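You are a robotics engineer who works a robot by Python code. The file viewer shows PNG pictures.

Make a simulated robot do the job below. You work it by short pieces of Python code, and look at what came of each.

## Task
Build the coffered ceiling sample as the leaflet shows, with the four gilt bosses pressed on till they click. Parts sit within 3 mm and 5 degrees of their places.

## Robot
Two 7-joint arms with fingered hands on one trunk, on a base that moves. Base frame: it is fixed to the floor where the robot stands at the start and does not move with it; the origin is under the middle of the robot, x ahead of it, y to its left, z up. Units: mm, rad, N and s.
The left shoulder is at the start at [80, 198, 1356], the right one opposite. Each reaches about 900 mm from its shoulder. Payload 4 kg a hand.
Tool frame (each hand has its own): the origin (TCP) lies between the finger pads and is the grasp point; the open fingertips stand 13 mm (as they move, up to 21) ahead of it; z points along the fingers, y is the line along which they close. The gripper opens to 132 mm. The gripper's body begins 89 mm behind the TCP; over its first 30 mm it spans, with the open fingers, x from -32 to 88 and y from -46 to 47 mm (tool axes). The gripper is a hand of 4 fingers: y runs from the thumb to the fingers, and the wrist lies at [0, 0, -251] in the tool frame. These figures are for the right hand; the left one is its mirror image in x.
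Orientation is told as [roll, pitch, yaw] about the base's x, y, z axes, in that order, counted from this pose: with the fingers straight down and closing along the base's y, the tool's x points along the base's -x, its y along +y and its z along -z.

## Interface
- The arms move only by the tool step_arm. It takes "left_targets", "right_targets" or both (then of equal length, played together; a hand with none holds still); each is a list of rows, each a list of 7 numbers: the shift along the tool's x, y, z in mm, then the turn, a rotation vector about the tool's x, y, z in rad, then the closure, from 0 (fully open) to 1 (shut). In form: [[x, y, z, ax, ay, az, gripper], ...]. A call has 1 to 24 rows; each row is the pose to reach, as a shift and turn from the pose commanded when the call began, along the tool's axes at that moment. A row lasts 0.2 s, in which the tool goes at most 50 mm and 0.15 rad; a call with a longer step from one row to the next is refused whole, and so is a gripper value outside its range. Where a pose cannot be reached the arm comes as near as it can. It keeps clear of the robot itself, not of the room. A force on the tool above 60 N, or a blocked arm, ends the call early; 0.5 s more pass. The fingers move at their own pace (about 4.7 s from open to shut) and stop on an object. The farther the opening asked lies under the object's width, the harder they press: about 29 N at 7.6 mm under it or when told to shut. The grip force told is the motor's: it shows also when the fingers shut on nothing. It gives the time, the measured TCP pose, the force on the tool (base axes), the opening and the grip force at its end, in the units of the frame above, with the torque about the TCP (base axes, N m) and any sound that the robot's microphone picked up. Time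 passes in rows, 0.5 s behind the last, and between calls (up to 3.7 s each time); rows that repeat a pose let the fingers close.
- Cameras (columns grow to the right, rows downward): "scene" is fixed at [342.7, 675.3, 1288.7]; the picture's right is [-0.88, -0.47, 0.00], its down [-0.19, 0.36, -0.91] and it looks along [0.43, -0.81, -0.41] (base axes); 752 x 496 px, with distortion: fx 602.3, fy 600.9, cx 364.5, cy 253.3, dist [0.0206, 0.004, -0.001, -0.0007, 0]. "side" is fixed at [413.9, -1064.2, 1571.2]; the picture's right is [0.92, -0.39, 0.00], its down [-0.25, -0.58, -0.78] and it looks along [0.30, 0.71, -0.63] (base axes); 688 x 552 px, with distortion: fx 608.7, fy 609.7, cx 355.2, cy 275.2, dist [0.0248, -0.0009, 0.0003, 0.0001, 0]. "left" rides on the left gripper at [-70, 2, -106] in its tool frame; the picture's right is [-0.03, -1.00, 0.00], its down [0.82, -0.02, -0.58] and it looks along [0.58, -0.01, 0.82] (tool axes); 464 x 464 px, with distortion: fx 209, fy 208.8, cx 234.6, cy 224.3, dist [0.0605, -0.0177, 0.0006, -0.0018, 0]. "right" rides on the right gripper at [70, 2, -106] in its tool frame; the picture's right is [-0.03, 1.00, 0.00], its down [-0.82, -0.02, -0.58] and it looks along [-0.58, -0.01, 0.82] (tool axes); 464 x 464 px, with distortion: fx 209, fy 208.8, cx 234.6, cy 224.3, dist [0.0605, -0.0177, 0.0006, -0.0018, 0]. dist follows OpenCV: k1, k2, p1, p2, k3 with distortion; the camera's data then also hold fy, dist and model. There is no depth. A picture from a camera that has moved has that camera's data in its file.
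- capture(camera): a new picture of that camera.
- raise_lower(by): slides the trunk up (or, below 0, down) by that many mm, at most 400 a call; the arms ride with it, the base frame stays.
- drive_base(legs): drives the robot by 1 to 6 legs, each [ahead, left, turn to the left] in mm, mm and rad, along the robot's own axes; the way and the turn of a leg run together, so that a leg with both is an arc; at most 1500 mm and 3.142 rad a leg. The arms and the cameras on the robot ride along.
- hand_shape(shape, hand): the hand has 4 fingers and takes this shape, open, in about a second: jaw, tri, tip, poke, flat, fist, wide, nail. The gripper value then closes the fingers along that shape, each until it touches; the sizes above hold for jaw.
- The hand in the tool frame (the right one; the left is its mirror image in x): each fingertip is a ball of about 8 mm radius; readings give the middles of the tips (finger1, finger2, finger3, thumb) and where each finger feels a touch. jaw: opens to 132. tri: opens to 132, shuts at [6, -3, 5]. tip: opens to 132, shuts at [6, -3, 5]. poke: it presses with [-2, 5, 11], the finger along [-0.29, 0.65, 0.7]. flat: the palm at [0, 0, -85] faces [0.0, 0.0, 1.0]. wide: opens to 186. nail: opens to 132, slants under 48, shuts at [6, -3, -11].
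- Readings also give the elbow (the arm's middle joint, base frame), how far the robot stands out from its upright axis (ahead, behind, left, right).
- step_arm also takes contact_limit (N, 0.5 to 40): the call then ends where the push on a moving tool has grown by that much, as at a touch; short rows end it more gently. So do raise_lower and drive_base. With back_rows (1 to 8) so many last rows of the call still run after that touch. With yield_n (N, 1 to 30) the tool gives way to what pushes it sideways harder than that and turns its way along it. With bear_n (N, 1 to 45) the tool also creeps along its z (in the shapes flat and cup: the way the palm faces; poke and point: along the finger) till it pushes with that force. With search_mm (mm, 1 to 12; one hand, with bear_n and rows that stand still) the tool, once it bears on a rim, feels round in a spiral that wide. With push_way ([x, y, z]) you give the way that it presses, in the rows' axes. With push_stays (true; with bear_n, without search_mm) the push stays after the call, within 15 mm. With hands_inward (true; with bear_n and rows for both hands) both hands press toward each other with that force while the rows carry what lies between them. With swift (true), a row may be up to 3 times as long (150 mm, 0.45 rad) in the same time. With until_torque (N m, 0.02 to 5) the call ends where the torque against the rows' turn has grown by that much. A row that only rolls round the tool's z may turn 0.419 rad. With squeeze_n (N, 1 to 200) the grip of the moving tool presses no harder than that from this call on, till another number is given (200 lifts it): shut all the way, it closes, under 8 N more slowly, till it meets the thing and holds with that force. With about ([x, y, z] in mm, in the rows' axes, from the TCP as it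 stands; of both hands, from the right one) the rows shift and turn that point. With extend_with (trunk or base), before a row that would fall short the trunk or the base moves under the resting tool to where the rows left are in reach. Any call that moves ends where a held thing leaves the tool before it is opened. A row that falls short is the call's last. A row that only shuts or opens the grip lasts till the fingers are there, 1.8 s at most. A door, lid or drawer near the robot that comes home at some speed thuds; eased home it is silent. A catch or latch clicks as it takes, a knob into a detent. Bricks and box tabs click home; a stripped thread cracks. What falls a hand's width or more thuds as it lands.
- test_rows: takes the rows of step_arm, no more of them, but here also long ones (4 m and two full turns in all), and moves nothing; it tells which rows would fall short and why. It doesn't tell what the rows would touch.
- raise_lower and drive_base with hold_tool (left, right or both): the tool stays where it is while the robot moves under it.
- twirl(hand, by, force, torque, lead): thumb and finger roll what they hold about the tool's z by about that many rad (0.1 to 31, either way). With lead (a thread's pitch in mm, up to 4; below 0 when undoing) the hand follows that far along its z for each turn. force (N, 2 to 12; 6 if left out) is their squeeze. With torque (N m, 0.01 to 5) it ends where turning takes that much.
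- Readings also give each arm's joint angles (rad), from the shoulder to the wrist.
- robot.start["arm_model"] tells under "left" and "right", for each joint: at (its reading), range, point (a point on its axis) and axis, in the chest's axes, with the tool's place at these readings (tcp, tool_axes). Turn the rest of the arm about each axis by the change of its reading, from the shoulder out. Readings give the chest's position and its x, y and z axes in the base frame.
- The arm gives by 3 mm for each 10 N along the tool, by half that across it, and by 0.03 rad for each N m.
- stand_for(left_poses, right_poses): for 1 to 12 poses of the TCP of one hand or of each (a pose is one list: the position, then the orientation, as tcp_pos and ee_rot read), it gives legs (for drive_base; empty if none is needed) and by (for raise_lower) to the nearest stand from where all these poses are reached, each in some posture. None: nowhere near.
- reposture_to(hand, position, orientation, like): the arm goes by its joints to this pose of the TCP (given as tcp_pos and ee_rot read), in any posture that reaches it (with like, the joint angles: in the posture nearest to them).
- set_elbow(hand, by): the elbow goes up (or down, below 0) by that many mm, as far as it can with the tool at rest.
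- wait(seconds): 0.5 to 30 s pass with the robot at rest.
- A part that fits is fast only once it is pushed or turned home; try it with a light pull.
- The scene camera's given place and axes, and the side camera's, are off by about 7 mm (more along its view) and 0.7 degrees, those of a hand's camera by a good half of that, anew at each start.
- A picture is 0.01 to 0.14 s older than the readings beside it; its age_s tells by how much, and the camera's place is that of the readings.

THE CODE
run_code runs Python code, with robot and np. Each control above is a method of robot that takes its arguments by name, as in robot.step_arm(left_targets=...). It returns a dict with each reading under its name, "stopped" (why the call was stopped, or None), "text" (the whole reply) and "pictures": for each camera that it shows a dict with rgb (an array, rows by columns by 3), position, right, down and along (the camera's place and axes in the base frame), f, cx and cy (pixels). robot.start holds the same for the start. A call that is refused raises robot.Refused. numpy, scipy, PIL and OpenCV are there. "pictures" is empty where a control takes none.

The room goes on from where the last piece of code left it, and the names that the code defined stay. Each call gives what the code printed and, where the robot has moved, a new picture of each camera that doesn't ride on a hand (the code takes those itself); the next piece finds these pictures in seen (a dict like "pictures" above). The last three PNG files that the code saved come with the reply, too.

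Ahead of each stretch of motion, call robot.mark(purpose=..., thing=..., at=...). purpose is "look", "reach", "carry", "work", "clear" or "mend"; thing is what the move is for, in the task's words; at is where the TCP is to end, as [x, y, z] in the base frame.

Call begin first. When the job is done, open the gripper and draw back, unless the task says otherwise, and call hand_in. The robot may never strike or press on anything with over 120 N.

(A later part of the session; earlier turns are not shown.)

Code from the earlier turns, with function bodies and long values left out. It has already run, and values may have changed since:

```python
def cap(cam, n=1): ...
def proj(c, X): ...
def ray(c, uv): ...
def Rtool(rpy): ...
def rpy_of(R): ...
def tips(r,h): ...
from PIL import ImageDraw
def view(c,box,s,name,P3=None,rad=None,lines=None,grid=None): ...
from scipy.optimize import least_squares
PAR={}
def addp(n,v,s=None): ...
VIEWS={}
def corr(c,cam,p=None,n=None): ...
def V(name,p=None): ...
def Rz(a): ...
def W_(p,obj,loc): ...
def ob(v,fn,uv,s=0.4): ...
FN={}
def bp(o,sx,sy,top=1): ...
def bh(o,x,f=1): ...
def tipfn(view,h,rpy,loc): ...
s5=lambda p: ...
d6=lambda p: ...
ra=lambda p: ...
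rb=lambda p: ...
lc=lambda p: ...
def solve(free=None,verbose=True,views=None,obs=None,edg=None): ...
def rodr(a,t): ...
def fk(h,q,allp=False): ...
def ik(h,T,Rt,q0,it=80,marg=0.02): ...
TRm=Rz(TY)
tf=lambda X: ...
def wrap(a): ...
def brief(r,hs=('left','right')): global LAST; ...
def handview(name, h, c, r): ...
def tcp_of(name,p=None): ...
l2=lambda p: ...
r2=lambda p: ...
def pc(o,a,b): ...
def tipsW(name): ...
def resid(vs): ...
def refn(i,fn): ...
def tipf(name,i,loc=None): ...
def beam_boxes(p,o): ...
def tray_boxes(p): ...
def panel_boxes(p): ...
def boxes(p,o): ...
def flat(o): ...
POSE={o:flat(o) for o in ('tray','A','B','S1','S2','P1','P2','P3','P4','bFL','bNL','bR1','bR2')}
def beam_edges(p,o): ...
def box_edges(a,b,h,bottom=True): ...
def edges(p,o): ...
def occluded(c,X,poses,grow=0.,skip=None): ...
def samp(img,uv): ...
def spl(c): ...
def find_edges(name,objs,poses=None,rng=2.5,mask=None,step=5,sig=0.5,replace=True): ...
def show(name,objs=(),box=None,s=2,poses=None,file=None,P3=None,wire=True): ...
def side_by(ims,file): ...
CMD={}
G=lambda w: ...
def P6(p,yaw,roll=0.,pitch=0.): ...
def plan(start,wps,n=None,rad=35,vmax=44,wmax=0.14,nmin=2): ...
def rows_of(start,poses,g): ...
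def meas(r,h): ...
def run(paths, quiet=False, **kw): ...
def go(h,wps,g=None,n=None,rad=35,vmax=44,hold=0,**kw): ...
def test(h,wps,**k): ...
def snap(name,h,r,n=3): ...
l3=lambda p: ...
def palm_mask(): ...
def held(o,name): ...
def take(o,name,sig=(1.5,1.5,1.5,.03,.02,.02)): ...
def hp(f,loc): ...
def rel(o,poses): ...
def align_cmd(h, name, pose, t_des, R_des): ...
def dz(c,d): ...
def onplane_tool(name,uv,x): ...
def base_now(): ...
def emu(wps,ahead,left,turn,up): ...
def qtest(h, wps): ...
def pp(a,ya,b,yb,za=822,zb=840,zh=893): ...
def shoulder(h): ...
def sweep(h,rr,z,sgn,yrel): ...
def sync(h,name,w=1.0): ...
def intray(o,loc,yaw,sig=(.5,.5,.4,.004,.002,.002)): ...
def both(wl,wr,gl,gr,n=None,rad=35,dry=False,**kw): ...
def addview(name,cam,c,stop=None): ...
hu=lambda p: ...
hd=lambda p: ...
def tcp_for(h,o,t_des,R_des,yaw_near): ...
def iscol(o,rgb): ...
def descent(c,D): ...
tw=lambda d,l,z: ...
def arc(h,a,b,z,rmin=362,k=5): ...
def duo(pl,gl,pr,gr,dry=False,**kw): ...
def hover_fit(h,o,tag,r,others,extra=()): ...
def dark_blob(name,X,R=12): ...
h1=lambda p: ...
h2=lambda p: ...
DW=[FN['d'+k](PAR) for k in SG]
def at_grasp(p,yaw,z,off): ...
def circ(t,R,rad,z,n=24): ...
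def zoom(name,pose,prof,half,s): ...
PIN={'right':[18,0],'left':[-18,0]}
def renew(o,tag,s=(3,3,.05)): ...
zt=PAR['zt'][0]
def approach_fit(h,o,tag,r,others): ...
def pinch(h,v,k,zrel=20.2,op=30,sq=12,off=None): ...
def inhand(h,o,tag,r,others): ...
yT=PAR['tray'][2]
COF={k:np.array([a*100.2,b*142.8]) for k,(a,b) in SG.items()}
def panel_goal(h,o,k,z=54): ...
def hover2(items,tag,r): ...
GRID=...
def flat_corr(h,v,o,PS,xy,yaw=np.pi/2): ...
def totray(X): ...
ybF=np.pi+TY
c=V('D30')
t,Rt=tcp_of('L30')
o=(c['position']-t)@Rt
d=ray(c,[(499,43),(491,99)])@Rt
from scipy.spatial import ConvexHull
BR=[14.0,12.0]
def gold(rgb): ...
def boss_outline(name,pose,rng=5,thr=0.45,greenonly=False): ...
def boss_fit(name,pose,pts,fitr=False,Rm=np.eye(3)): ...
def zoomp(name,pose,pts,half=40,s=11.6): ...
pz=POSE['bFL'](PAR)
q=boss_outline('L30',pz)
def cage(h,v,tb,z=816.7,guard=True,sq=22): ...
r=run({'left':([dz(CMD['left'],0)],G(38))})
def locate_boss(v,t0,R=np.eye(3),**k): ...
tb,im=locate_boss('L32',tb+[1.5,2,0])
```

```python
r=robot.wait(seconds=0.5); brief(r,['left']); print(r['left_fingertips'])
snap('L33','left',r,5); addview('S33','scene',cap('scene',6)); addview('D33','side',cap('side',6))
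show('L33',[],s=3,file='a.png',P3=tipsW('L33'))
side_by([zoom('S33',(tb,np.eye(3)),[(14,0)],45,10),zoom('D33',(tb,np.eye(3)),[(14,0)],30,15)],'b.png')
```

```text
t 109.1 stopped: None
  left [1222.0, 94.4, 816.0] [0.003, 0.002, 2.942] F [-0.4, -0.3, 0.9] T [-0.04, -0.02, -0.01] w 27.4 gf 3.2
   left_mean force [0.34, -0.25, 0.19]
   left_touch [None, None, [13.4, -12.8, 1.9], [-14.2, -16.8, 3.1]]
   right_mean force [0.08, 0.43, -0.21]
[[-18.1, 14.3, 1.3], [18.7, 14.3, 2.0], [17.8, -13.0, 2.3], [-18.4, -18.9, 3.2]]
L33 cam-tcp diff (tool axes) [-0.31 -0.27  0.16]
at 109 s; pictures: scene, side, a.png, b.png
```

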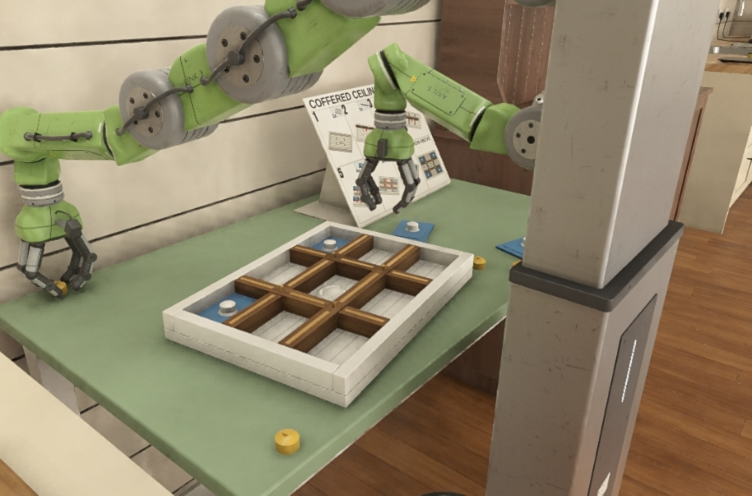

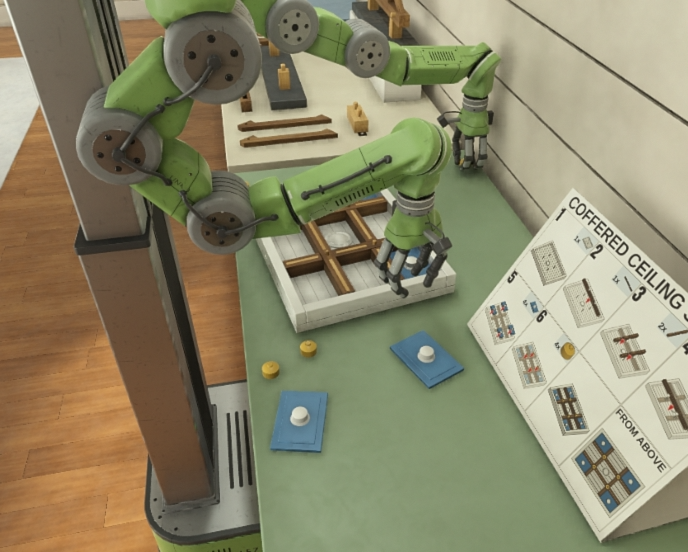

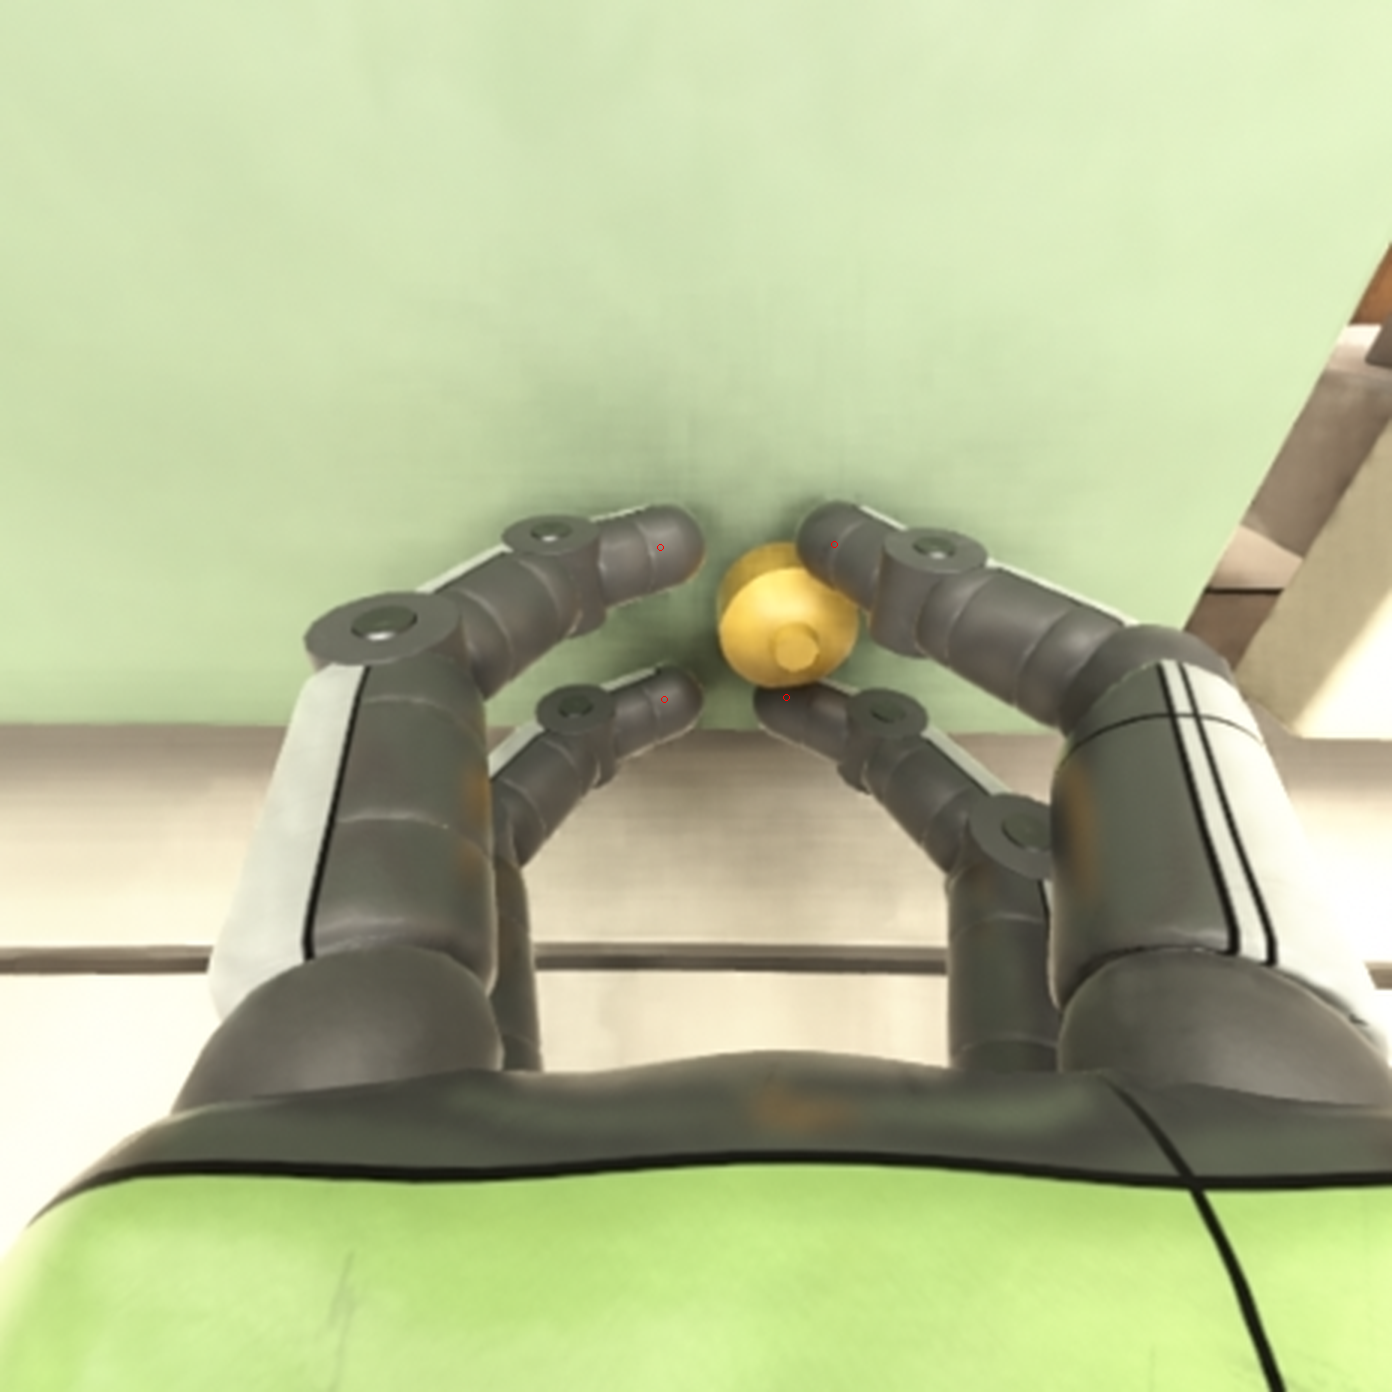

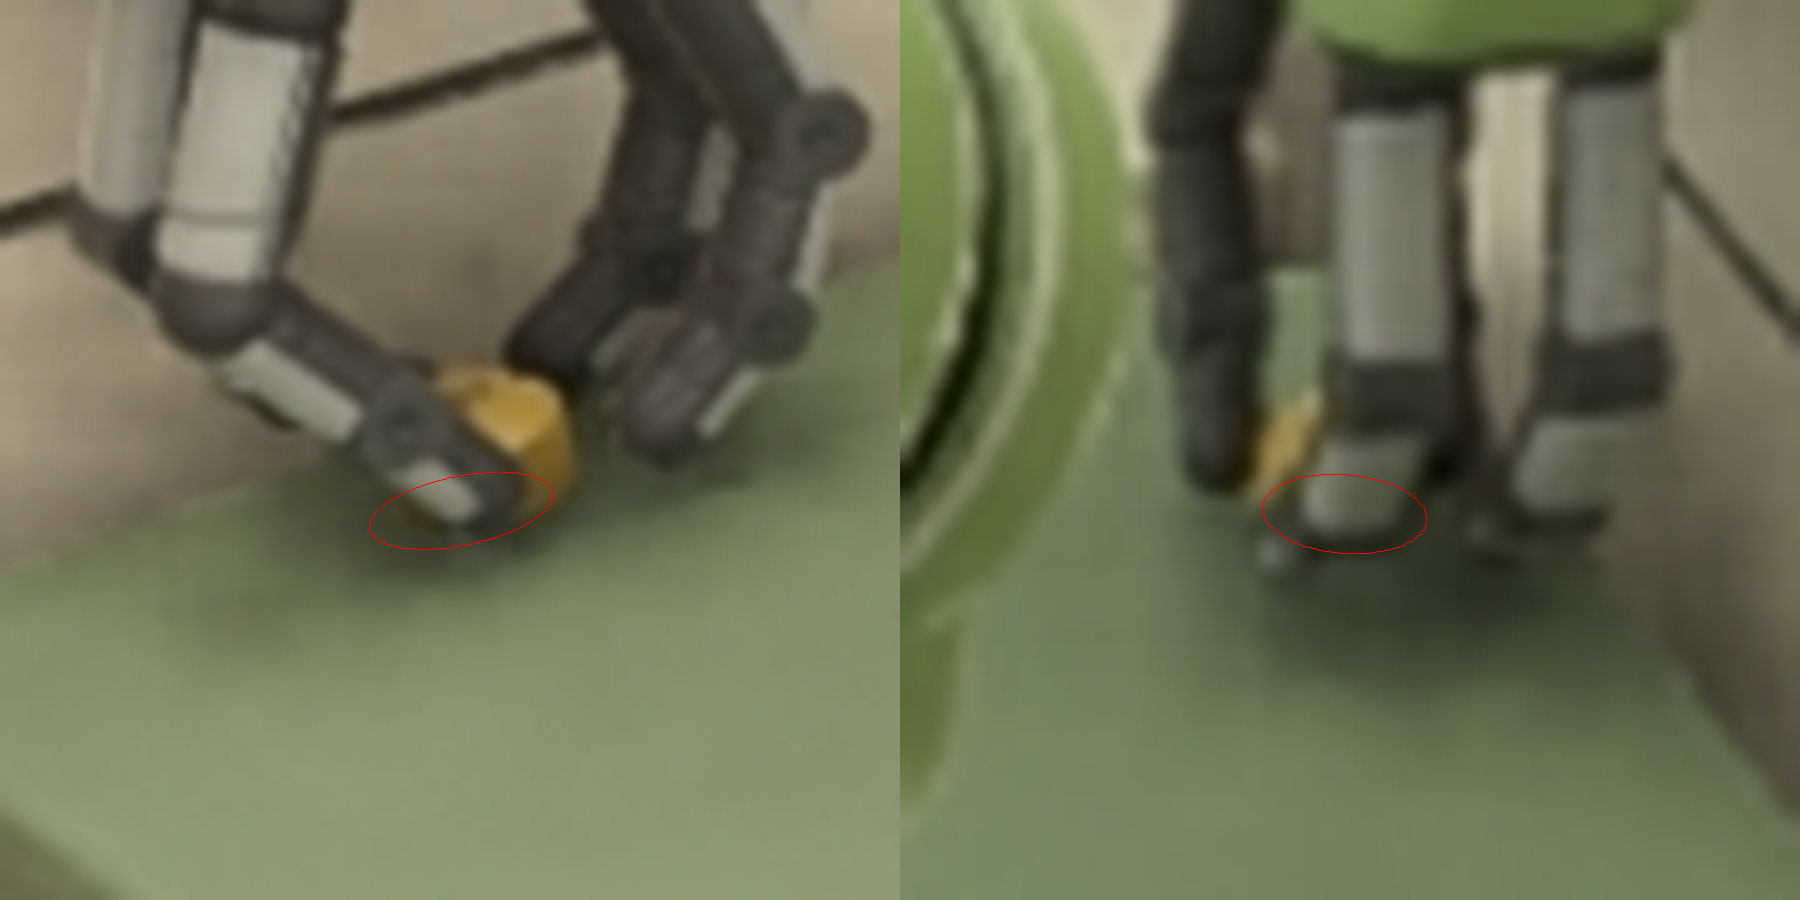

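```python
c0=CMD['left'].copy()
r=run({'left':([dz(c0,-d) for d in (1,2,2.9,3.6,4.2,4.6)],G(44))}); print(r['left_fingertips'])
snap('L34','left',r,5); addview('S34','scene',cap('scene',6))
side_by([show('L34',[],s=2,P3=tipsW('L34')),zoom('S34',(tb,np.eye(3)),[(14,0)],45,10)],'a.png')
```

```text
meas-cmd left [0.2 0.3 2. ] [ 0.005  0.002 -0.002]
t 110.5 stopped: None
  left [1221.6, 93.4, 814.1] [0.005, 0.002, 2.94] F [-1.5, 0.3, 4.2] T [0.06, -0.04, 0.03] w 45.4 gf 0.2
   left_touch [[-19.8, 29.5, 14.2], [16.8, 29.7, 14.9], [18.7, -31.4, 14.2], None]
   left joints allow a turn about the tool's z of [3.84, -2.094]
[[-18.1, 30.9, 5.1], [18.4, 30.1, 5.1], [18.0, -30.6, 5.1], [-18.7, -30.5, 4.9]]
L34 cam-tcp diff (tool axes) [-0.62 -0.47  0.76]
at 111 s; pictures: scene, side, a.png
```

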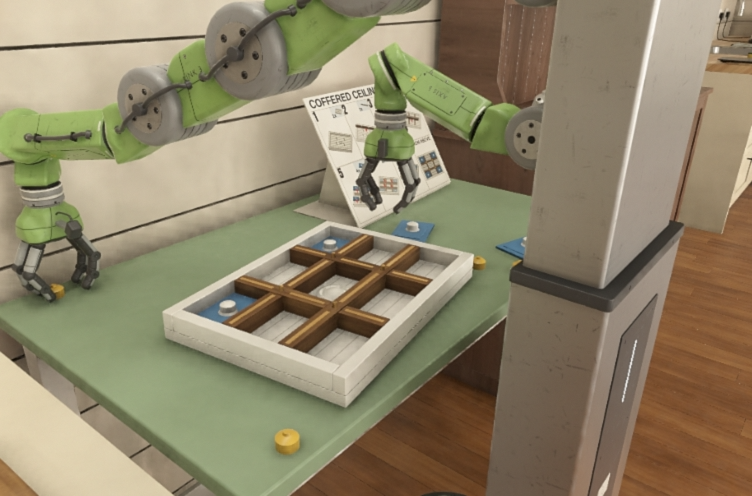

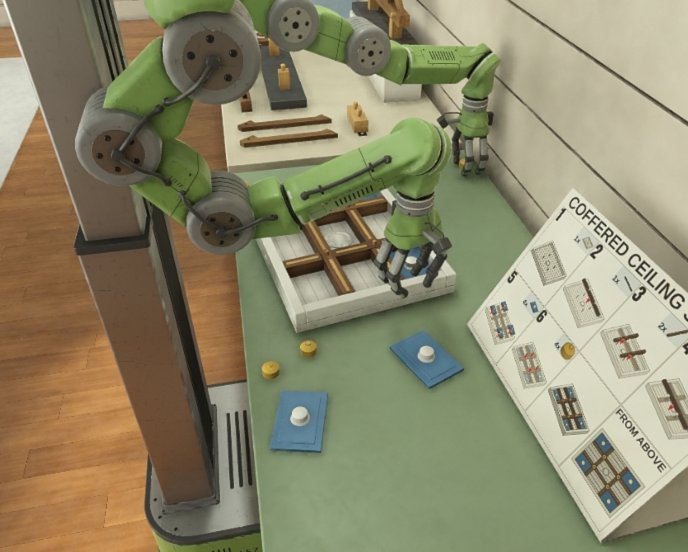

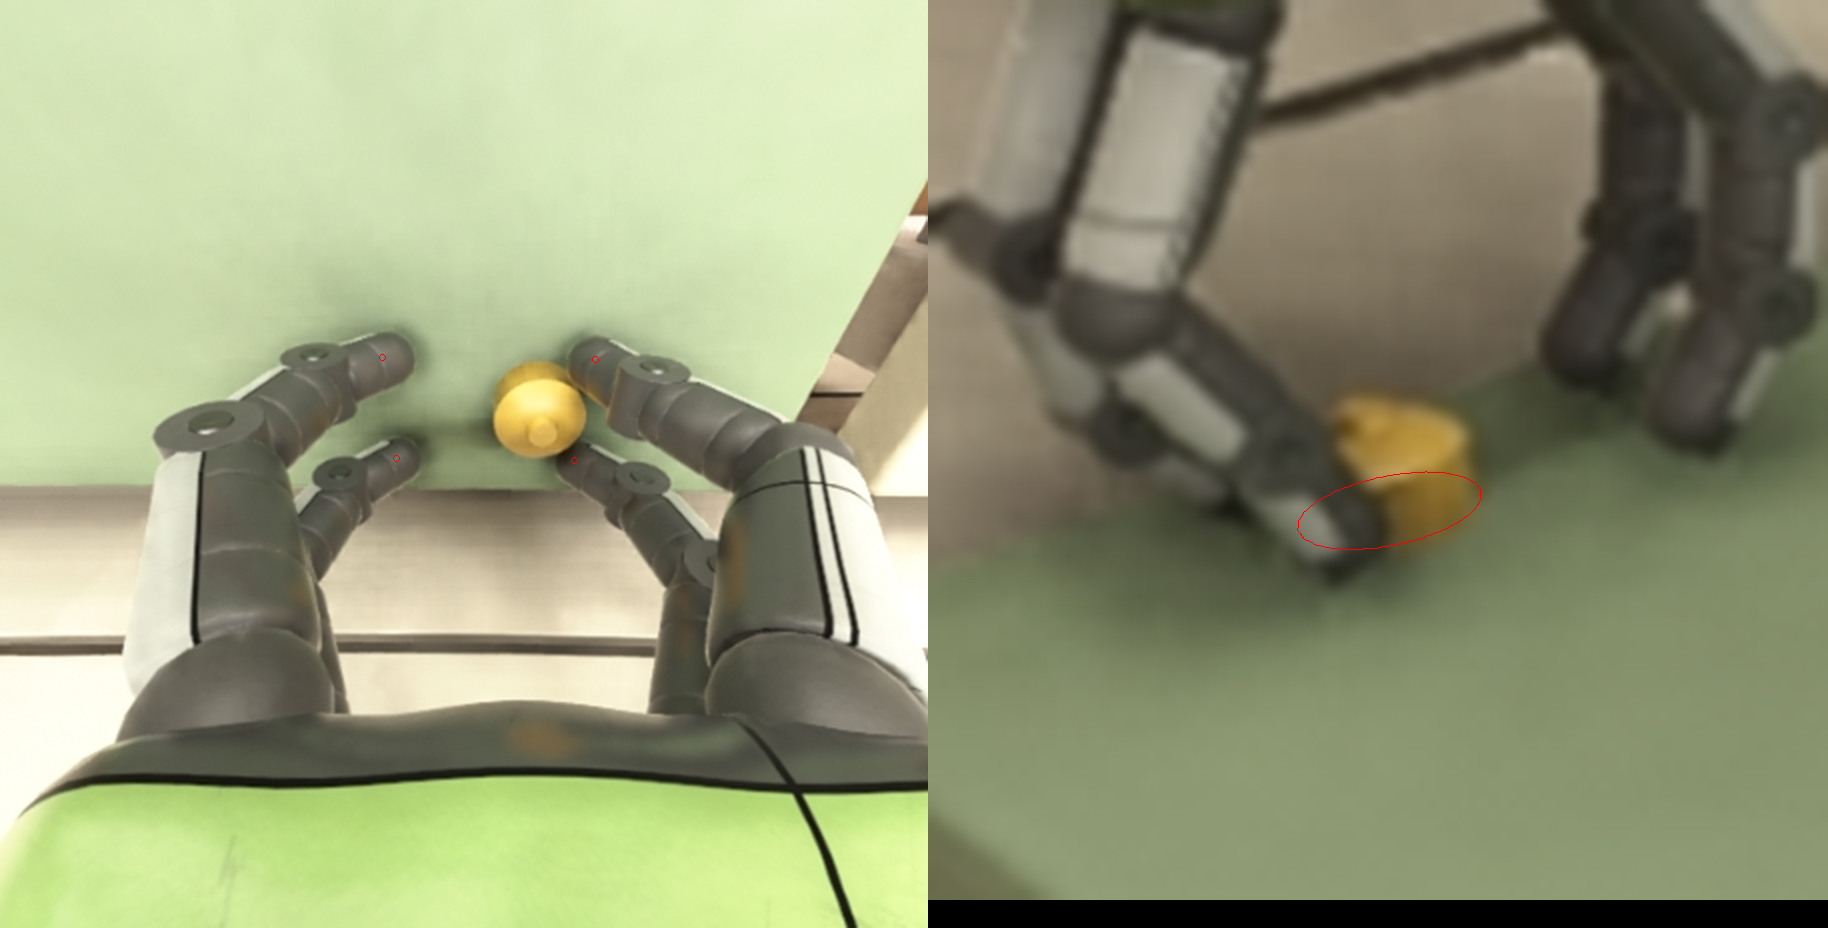

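```python
tb,im=locate_boss('L34',tb+[-1,2,0]); t,Rt=tcp_of('L34'); d=(tb-t)@Rt-[18,0,0]; print(d)
c0=CMD['left'].copy(); Rc=Rtool(c0[3:])
a=c0.copy(); a[:3]+=Rc@[0,d[1],0]; a[2]=815.6; g=c0.copy(); g[:3]+=Rc@[d[0],d[1],0]; g[2]=815.2
ps=plan(dz(c0,2.5),[a,g],n=5,rad=6); ps=np.r_[[dz(c0,2.5)],ps,[g,g]]
r=run({'left':(ps,[G(44)]*4+[G(38)]*2+[1,1])},squeeze_n=24); print(r['left_fingertips'])
snap('L35','left',r,5); addview('S35','scene',cap('scene',6))
side_by([show('L35',[],s=2,P3=tipsW('L35')),zoom('L35',(tb,np.eye(3)),[(14,0),(14,12),(4,19.5)],45,10)],'a.png')
```

```text
L34 shift [-1.82  0.59] n 66 rms 0.76
L34 shift [-0.03  0.01] n 64 rms 0.74
L34 shift [ 0. -0.] n 65 rms 0.75
boss [1223.636  109.436  801.665] in tool [ -0.93  -15.946  11.969]
[-18.93  -15.946  11.969]
  meas-cmd left [ 0.2 -1.6  0.2] [0.003 0.002 0.   ]
t 117.4 stopped: None
  left [1206.2, 110.9, 815.4] [0.003, 0.002, 2.942] F [0.4, 0.6, 0.2] T [0.0, 0.0, -0.04] w 7.2 gf 3.2
   left_mean force [0.24, -0.12, 0.01]
   left_touch [None, [16.9, 14.1, 5.4], [17.3, -14.6, 4.4], None]
   right_mean force [-0.65, -0.22, 0.03]
   left joints allow a turn about the tool's z of [3.84, -2.269]
[[-18.6, 7.7, 5.5], [18.0, 20.9, 4.7], [18.0, -19.6, 5.1], [-18.2, -6.3, 4.0]]
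L35 cam-tcp diff (tool axes) [-1.02 -1.76  0.06]
at 119 s; pictures: scene, side, a.png
```

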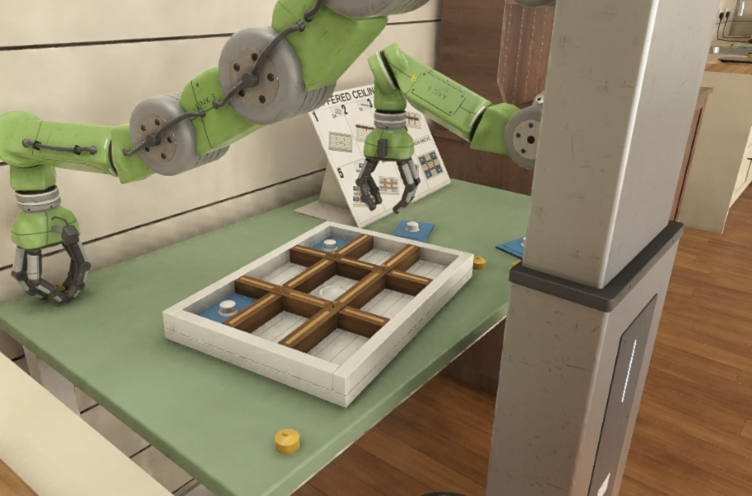

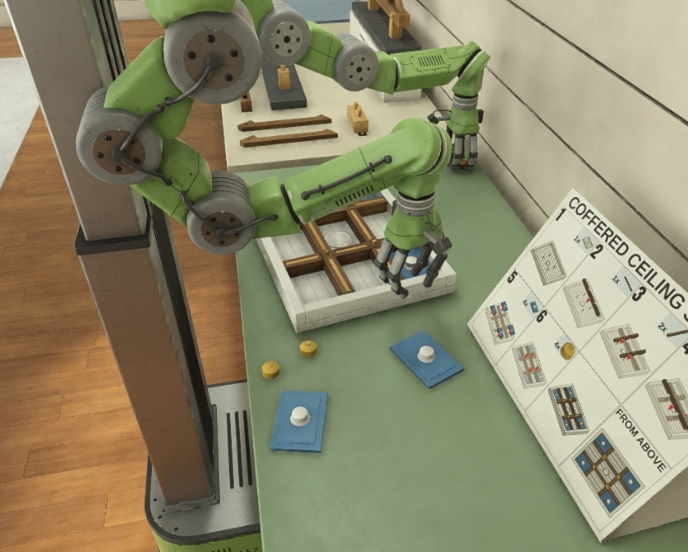

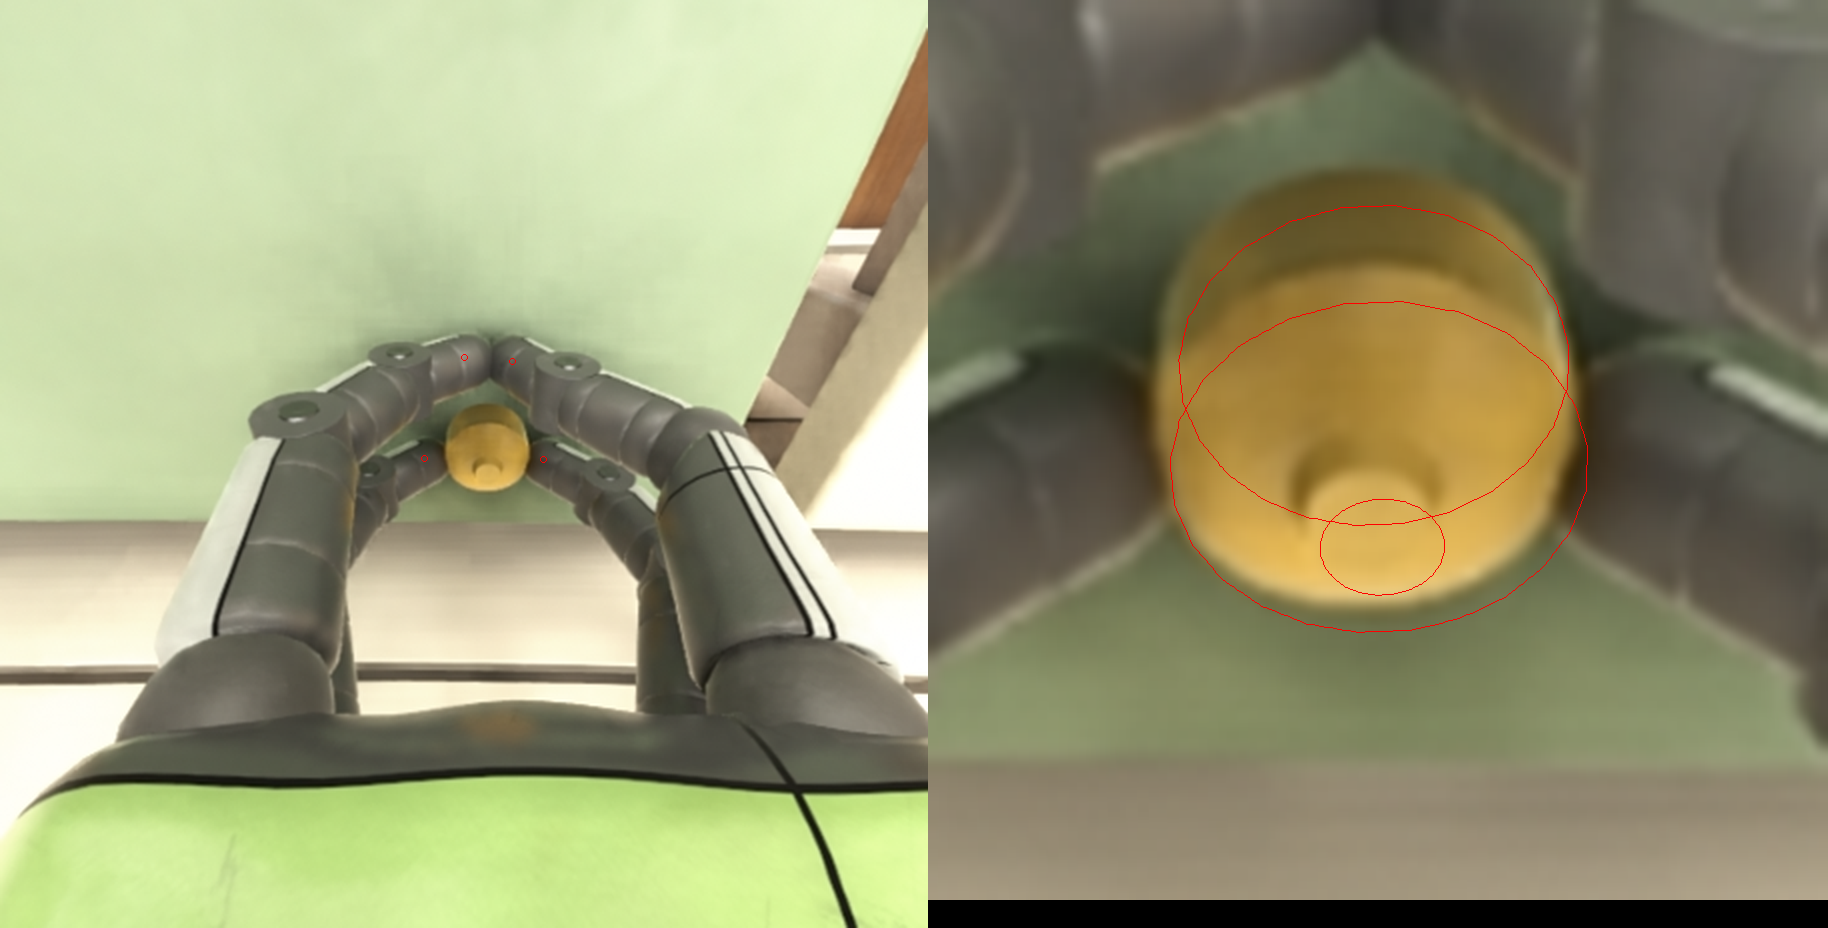

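```python
tb2,im=locate_boss('L35',tb-Rt@[1.5,0,0]+[0,0,-1],greenonly=True)
l0=CMD['left']; park=P6(tw(327,605,905),ybF+0.55)
w=[dz(l0,80)-np.r_[TRm@[10,0,0],0,0,0],park]
if test('left',w)['text'].startswith('every'):
    robot.mark(purpose='carry',thing='far gilt boss',at=[float(x) for x in park[:3]])
    r=go('left',w,rad=35,vmax=40); print(r['left_fingertips'])
    snap('L36','left',r,5); t5,R5=tcp_of('L35'); t6,R6=tcp_of('L36'); pb=(t6+R6@((tb2-t5)@R5),R6@R5.T)
    side_by([im,zoom('L36',pb,[(14,0),(14,12),(4,19.5)],50,9)],'a.png')
bt=tf([*base_now()[:2],0]); leg=np.array([-350,80])-bt[:2]; print(bt,leg)
P2=PAR['P2']; P1=PAR['P1']
def tcpxy(p,yaw,h,off=None): return at_grasp(p,yaw,0,PIN[h] if off is None else off)[:2]
cNL=W_(PAR,'tray',[*COF['NL'],0]); cNR=W_(PAR,'tray',[*COF['NR'],0]); yP=yT+np.pi/2
J=pp(tcpxy(P2,P2[2],'right'),P2[2],tcpxy(cNL,yP,'right'),yP)+pp(tcpxy(P1,P1[2],'right'),P1[2],tcpxy(cNR,yP,'right'),yP)
print(qtest('right',emu(J,leg[0],leg[1],0,0)))
yb=yT+np.pi/4
J=[P6([*tcpxy(cNR,yP,'right'),893],yP)]+pp(tcpxy(PAR['bR1'],yb,'right'),yb,tcpxy(FN['dNL'](PAR),yb,'right'),yb,za=815,zb=860)+pp(tcpxy(PAR['bR2'],yb,'right'),yb,tcpxy(FN['dNR'](PAR),yb,'right'),yb,za=815,zb=860)
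print(qtest('right',emu(J,leg[0],leg[1],0,0)))
```

```text
L35 shift [-0.79 -0.92] n 51 rms 0.88
L35 shift [ 0.07 -0.28] n 52 rms 0.85
L35 shift [ 0.01 -0.04] n 52 rms 0.86
boss [1221.454  108.495  800.662] in tool [15.907  0.169 14.737]
left 10 every row is in reach
left fingertips at the last pose, as now bent (base frame): [[973.0, 281.0, 900.0], [1011.0, 281.0, 900.0], [997.0, 319.0, 900.0], [968.0, 293.0, 900.0]]
  meas-cmd left [-0.6  1.  -1. ] [-0.003  0.005 -0.   ]
t 123.7 stopped: None
  left [986.5, 294.4, 904.0] [-0.003, 0.005, -2.791] F [-0.5, 0.5, -0.6] T [0.0, -0.05, 0.0] w 7.2 gf 3.0
   left_touch [None, [17.0, 14.3, 4.4], [17.2, -13.9, 4.7], None]
   left joints allow a turn about the tool's z of [3.665, -2.793]
[[-18.6, 7.7, 5.5], [18.0, 20.9, 4.7], [18.0, -19.6, 5.1], [-18.2, -6.3, 4.0]]
L36 cam-tcp diff (tool axes) [-0.45 -0.69  0.84]
[-60.173 137.008   0.   ] [-289.827  -57.008]
ok
ok
at 125 s; pictures: scene, side, a.png
```

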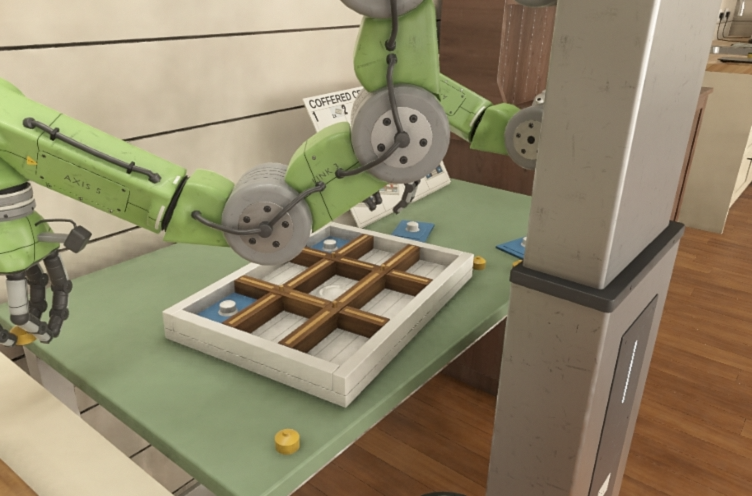

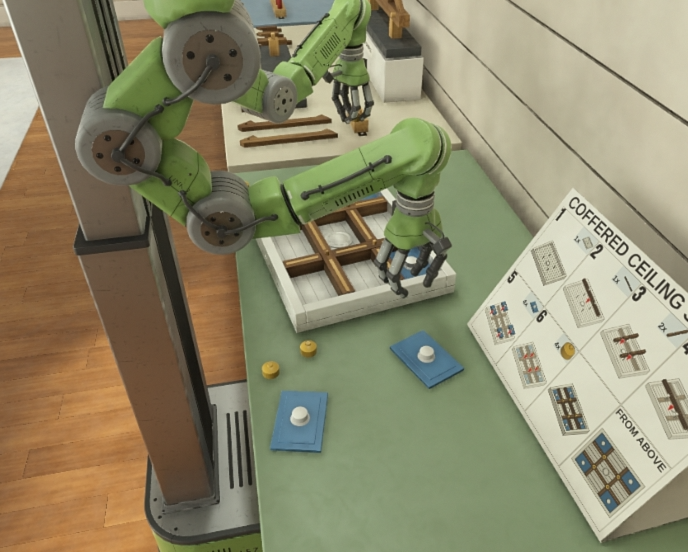

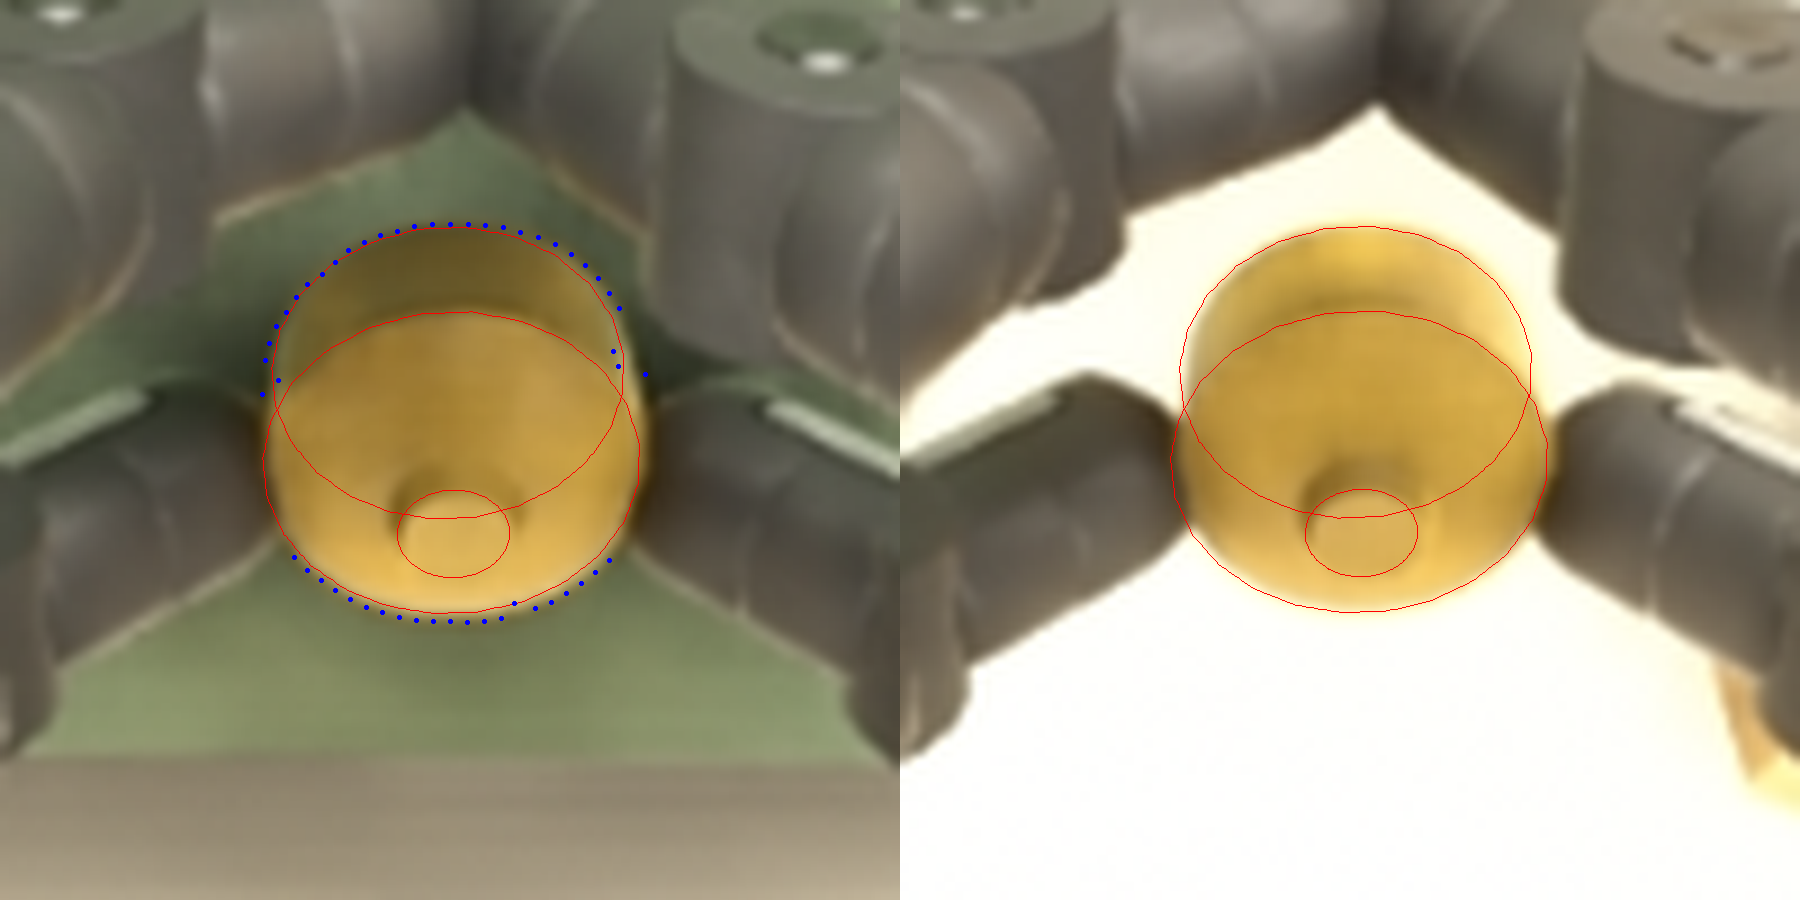

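```python
BOSS_L=(tb2-t5)@R5
def check_left_boss(tag,r):
    v='L'+tag; snap(v,'left',r,3); t6,R6=tcp_of(v); return zoom(v,(t6+R6@BOSS_L,R6@R5.T),[(14,0),(14,12),(4,19.5)],40,7)
g2=at_grasp(P2,P2[2],zt+20.2,PIN['right'])
robot.mark(purpose='reach',thing='blue panel',at=[float(x) for x in g2[:3]])
r=robot.drive_base(legs=[[float(leg[0]),float(leg[1]),0]],hold_tool='right'); brief(r); print(r['robot x, y, heading'],r['chest position'])
snap('R37','right',r); sync('right','R37'); CMD['left']=meas(r,'left')
w=[dz(g2,62),dz(g2,26)]
if not r['stopped'] and test('right',w+[g2])['text'].startswith('every'):
    r=go('right',w,g=G(33),rad=25)
    v,k=approach_fit('right','P2','38',r,['tray','P1','A','B','S2'])
    side_by([show(v,['P2','tray','P1'],s=2.5,P3=tipsW(v)),check_left_boss('38',r)],'a.png')
```

```text
t 131.3 stopped: None
  left [691.0, 297.2, 903.8] [-0.004, 0.005, -2.788] F [-0.3, 0.2, -0.7] T [0.04, 0.0, 0.0] w 7.5 gf 2.9
  right [829.3, -346.5, 896.4] [-0.002, -0.001, 1.725] F [0.2, -1.0, 0.0] T [0.03, 0.0, -0.01] w 32.7 gf 0.0
   left_touch [None, [18.1, 13.3, 4.9], [17.1, -14.0, 5.1], None]
[220.2, -89.5, -0.192] [222.3, -88.4, 1317.7]
R37 cam-tcp diff (tool axes) [ 2.07 -1.01  0.93]
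right 6 every row is in reach
right fingertips at the last pose, as now bent (base frame): [[789.0, -455.0, 817.0], [783.0, -419.0, 818.0], [831.0, -410.0, 818.0], [838.0, -447.0, 818.0]]
  meas-cmd right [-1.2 -1.5 -0.4] [ 0.002 -0.003 -0.003]
t 133.1 stopped: None
  right [808.9, -433.6, 847.5] [0.002, -0.003, 1.751] F [0.3, 0.1, 0.7] T [-0.01, 0.0, 0.02] w 32.7 gf 0.0
   left_touch [None, [16.7, 14.3, 5.0], [17.2, -14.9, 5.3], None]
   right joints allow a turn about the tool's z of [4.014, -1.92]
R38 cam-tcp diff (tool axes) [-1.6  -0.14 -0.6 ]
n_R38 [-0.029  0.632 -1.507  3.096  0.732 -0.08 ] +- [0.711 0.627 0.338 2.06  1.923 1.931]
P238 [ 813.54  -449.529    1.753] +- [0.76  0.439 0.004]
R38 rms px 0.51; 
origin in tool [18.541 -1.662 44.738] edge points 78
L38 cam-tcp diff (tool axes) [-0.15 -0.39  1.78]
at 134 s; pictures: scene, side, a.png
```

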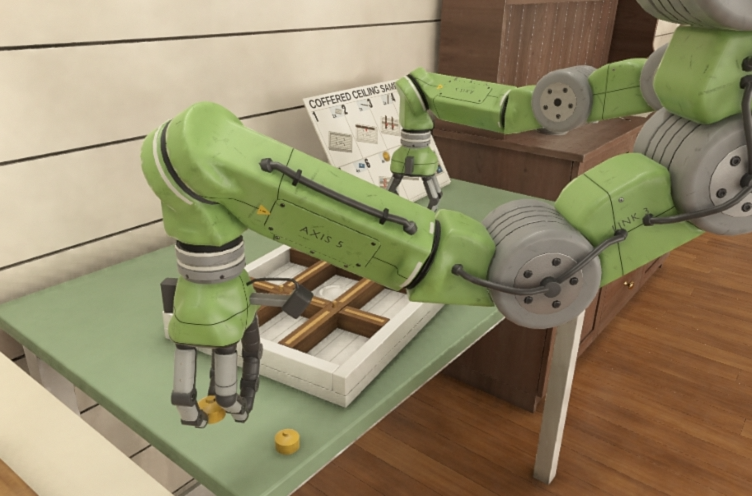

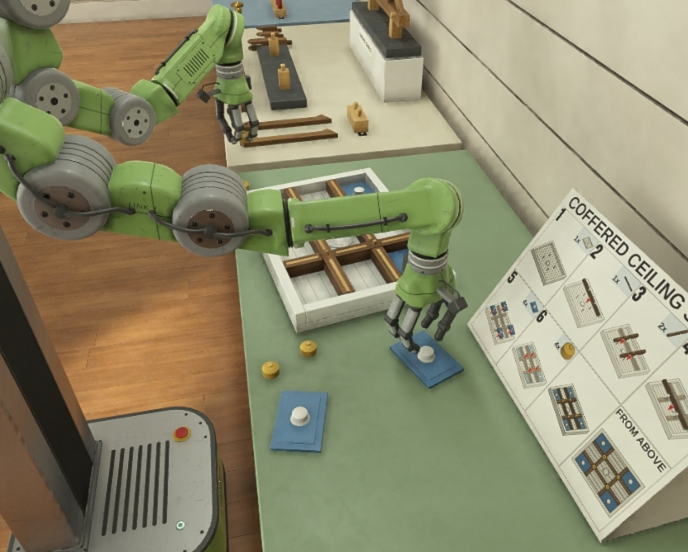

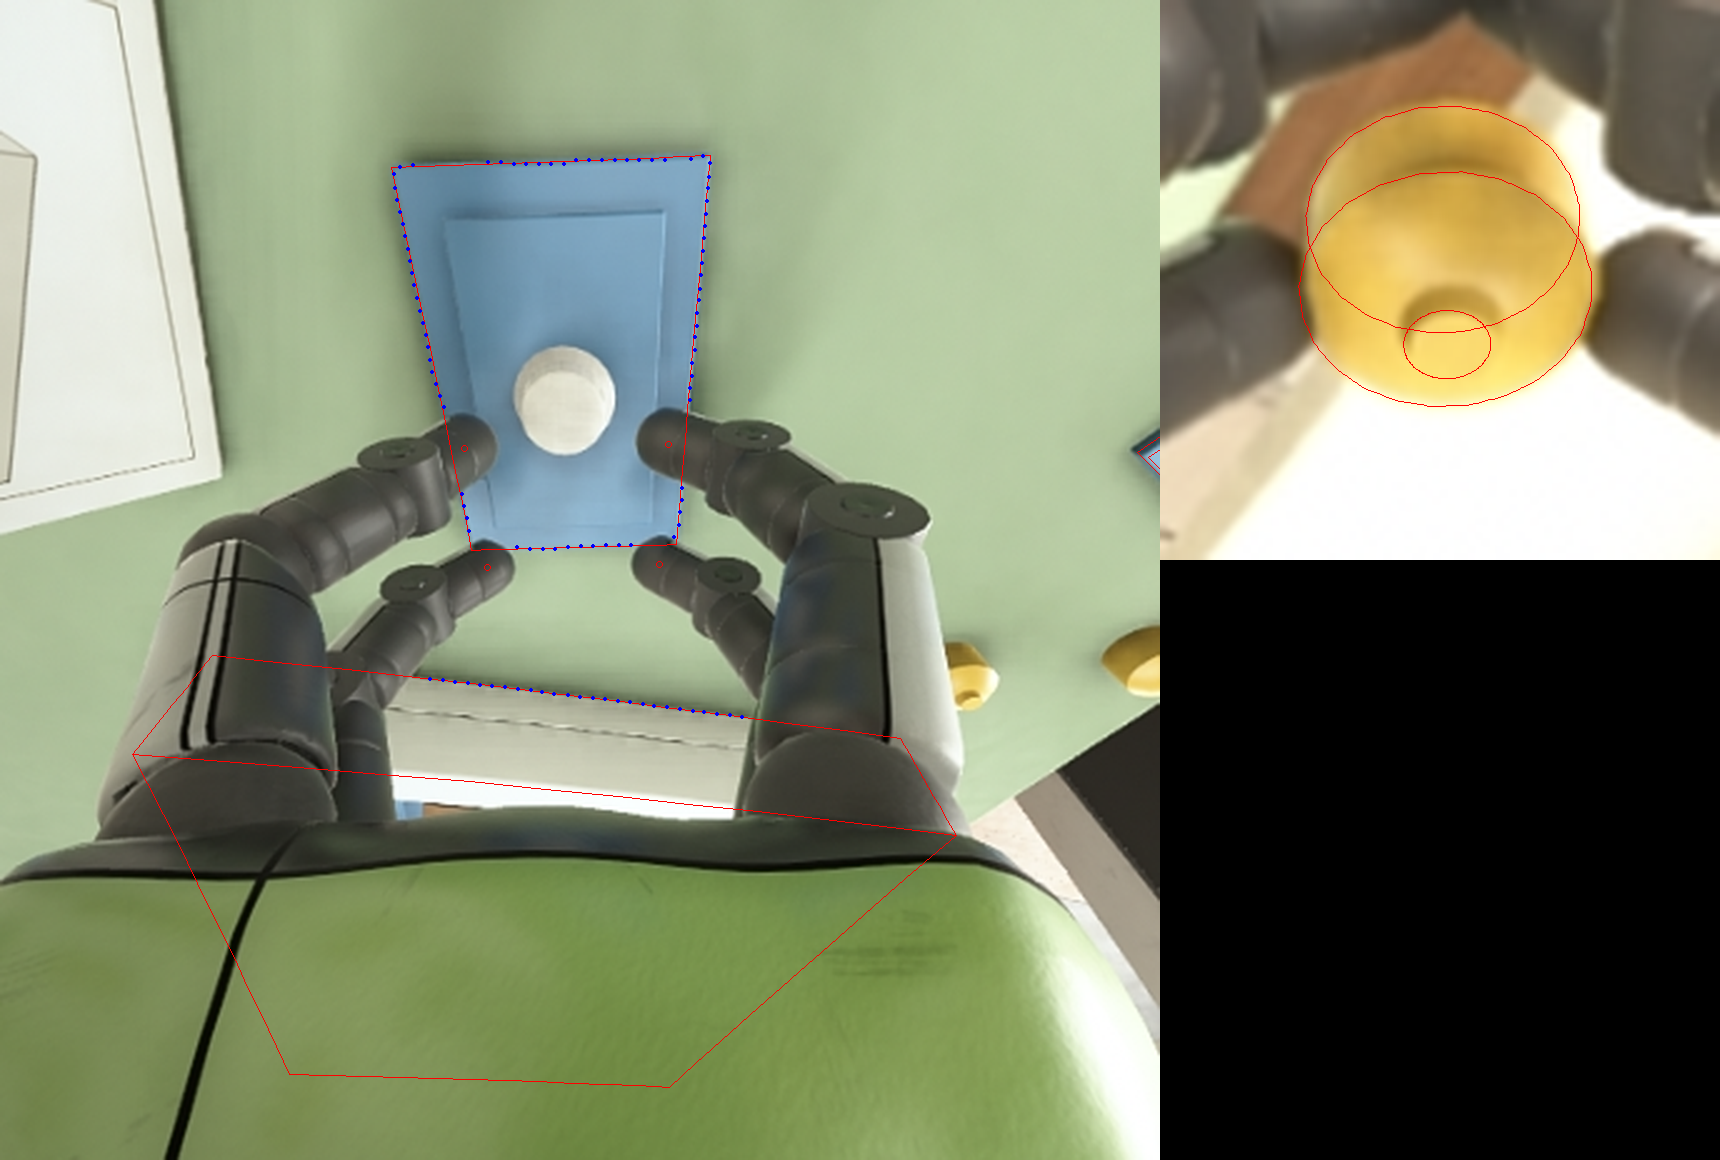

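```python
def holding(r,h,ii=(0,3)): tt=r.get(h+'_touch'); return bool(tt) and all(tt[i] is not None for i in ii)
def panel_to_hover(o,v,k,cof,tag,others,usearc=False):
    r=pinch('right',v,k)
    if not holding(r,'right'): print('NOT HELD'); return r,None
    inhand('right',o,tag+'a',r,others); sync('right','R'+tag+'a',.7)
    g=panel_goal('right',o,cof,54); r0=CMD['right']; w=[dz(r0,75)]+(arc('right',r0,g,897,rmin=355) if usearc else [])+[dz(g,22),g]
    if not test('right',w,rad=22)['text'].startswith('every'): return r,None
    robot.mark(purpose='carry',thing='blue panel',at=[float(g[0]),float(g[1]),843])
    r=go('right',w,rad=22,vmax=42)
    PS,vs,free=hover2([('right',o)],tag,r)
    side_by([show('R'+tag,GRID+[o],s=2.5,poses=PS,P3=DW),check_left_boss(tag,r)],'a.png'); return r,PS
r,PS39=panel_to_hover('P2',v,k,'NL','39',['tray'])
```

```text
meas-cmd right [1.1 0.1 1.8] [-0.002  0.003  0.   ]
t 139.5 stopped: None
  right [811.4, -431.7, 823.8] [0.0, -0.003, 1.751] F [0.4, -0.2, -0.3] T [0.02, 0.0, 0.01] w 10.5 gf 7.2
   left_mean force [0.08, 0.11, -0.09]
   left_touch [None, [16.6, 14.3, 4.4], [16.3, -14.2, 5.2], None]
   right_mean force [0.22, -0.04, 0.08]
   right_touch [[18.0, 12.2, 4.4], None, None, [18.2, -11.2, 5.4]]
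   right joints allow a turn about the tool's z of [4.014, -2.094]
[[17.7, 17.7, 4.9], [-18.2, 7.2, 5.5], [-18.0, -4.2, 4.8], [19.3, -16.4, 4.7]]
R39a cam-tcp diff (tool axes) [ 0.92 -0.2   0.69]
g_P2 [17.766  0.7   20.042  0.001  0.017  0.012] +- [0.097 0.174 0.498 0.02  0.013 0.003]
n_R39a [-0.008 -0.209 -0.295 -0.535 -0.06   0.074] +- [0.8   0.709 0.596 1.762 1.942 1.97 ]
R39a rms px 0.5; 
right 16 every row is in reach
right fingertips at the last pose, as now bent (base frame): [[683.0, 54.0, 871.0], [695.0, 90.0, 871.0], [706.0, 90.0, 871.0], [717.0, 52.0, 871.0]]
  meas-cmd right [-1.6 -0.6  0. ] [-0.006  0.     0.002]
t 144.8 stopped: None
  right [701.1, 71.7, 875.8] [-0.006, 0.0, 1.545] F [-0.5, -0.1, -0.4] T [-0.02, 0.02, -0.01] w 10.4 gf 12.1
   left_touch [None, [16.7, 14.2, 4.7], [16.5, -13.7, 4.3], None]
   right_touch [[18.5, 11.9, 4.6], None, None, [17.8, -11.0, 5.1]]
   right joints allow a turn about the tool's z of [2.967, -3.142]
R39 cam-tcp diff (tool axes) [-0.32 -0.43  0.59]
g_P2 [17.99   0.732 20.213  0.008 -0.007  0.004] +- [0.092 0.158 0.401 0.017 0.01  0.003]
n_R39 [ 0.07  -1.47  -1.327 -0.438 -3.825  7.883] +- [0.262 0.363 0.212 1.653 1.454 1.438]
D39 rms px 1.59; R39 rms px 0.51; S39 rms px 0.24; 
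P2 (array([-101.188,  140.559,   52.288]), array([-0.018, -0.004,  1.588]))
L39 cam-tcp diff (tool axes) [ 0.36 -0.63  2.08]
at 148 s; pictures: scene, side, a.png
```

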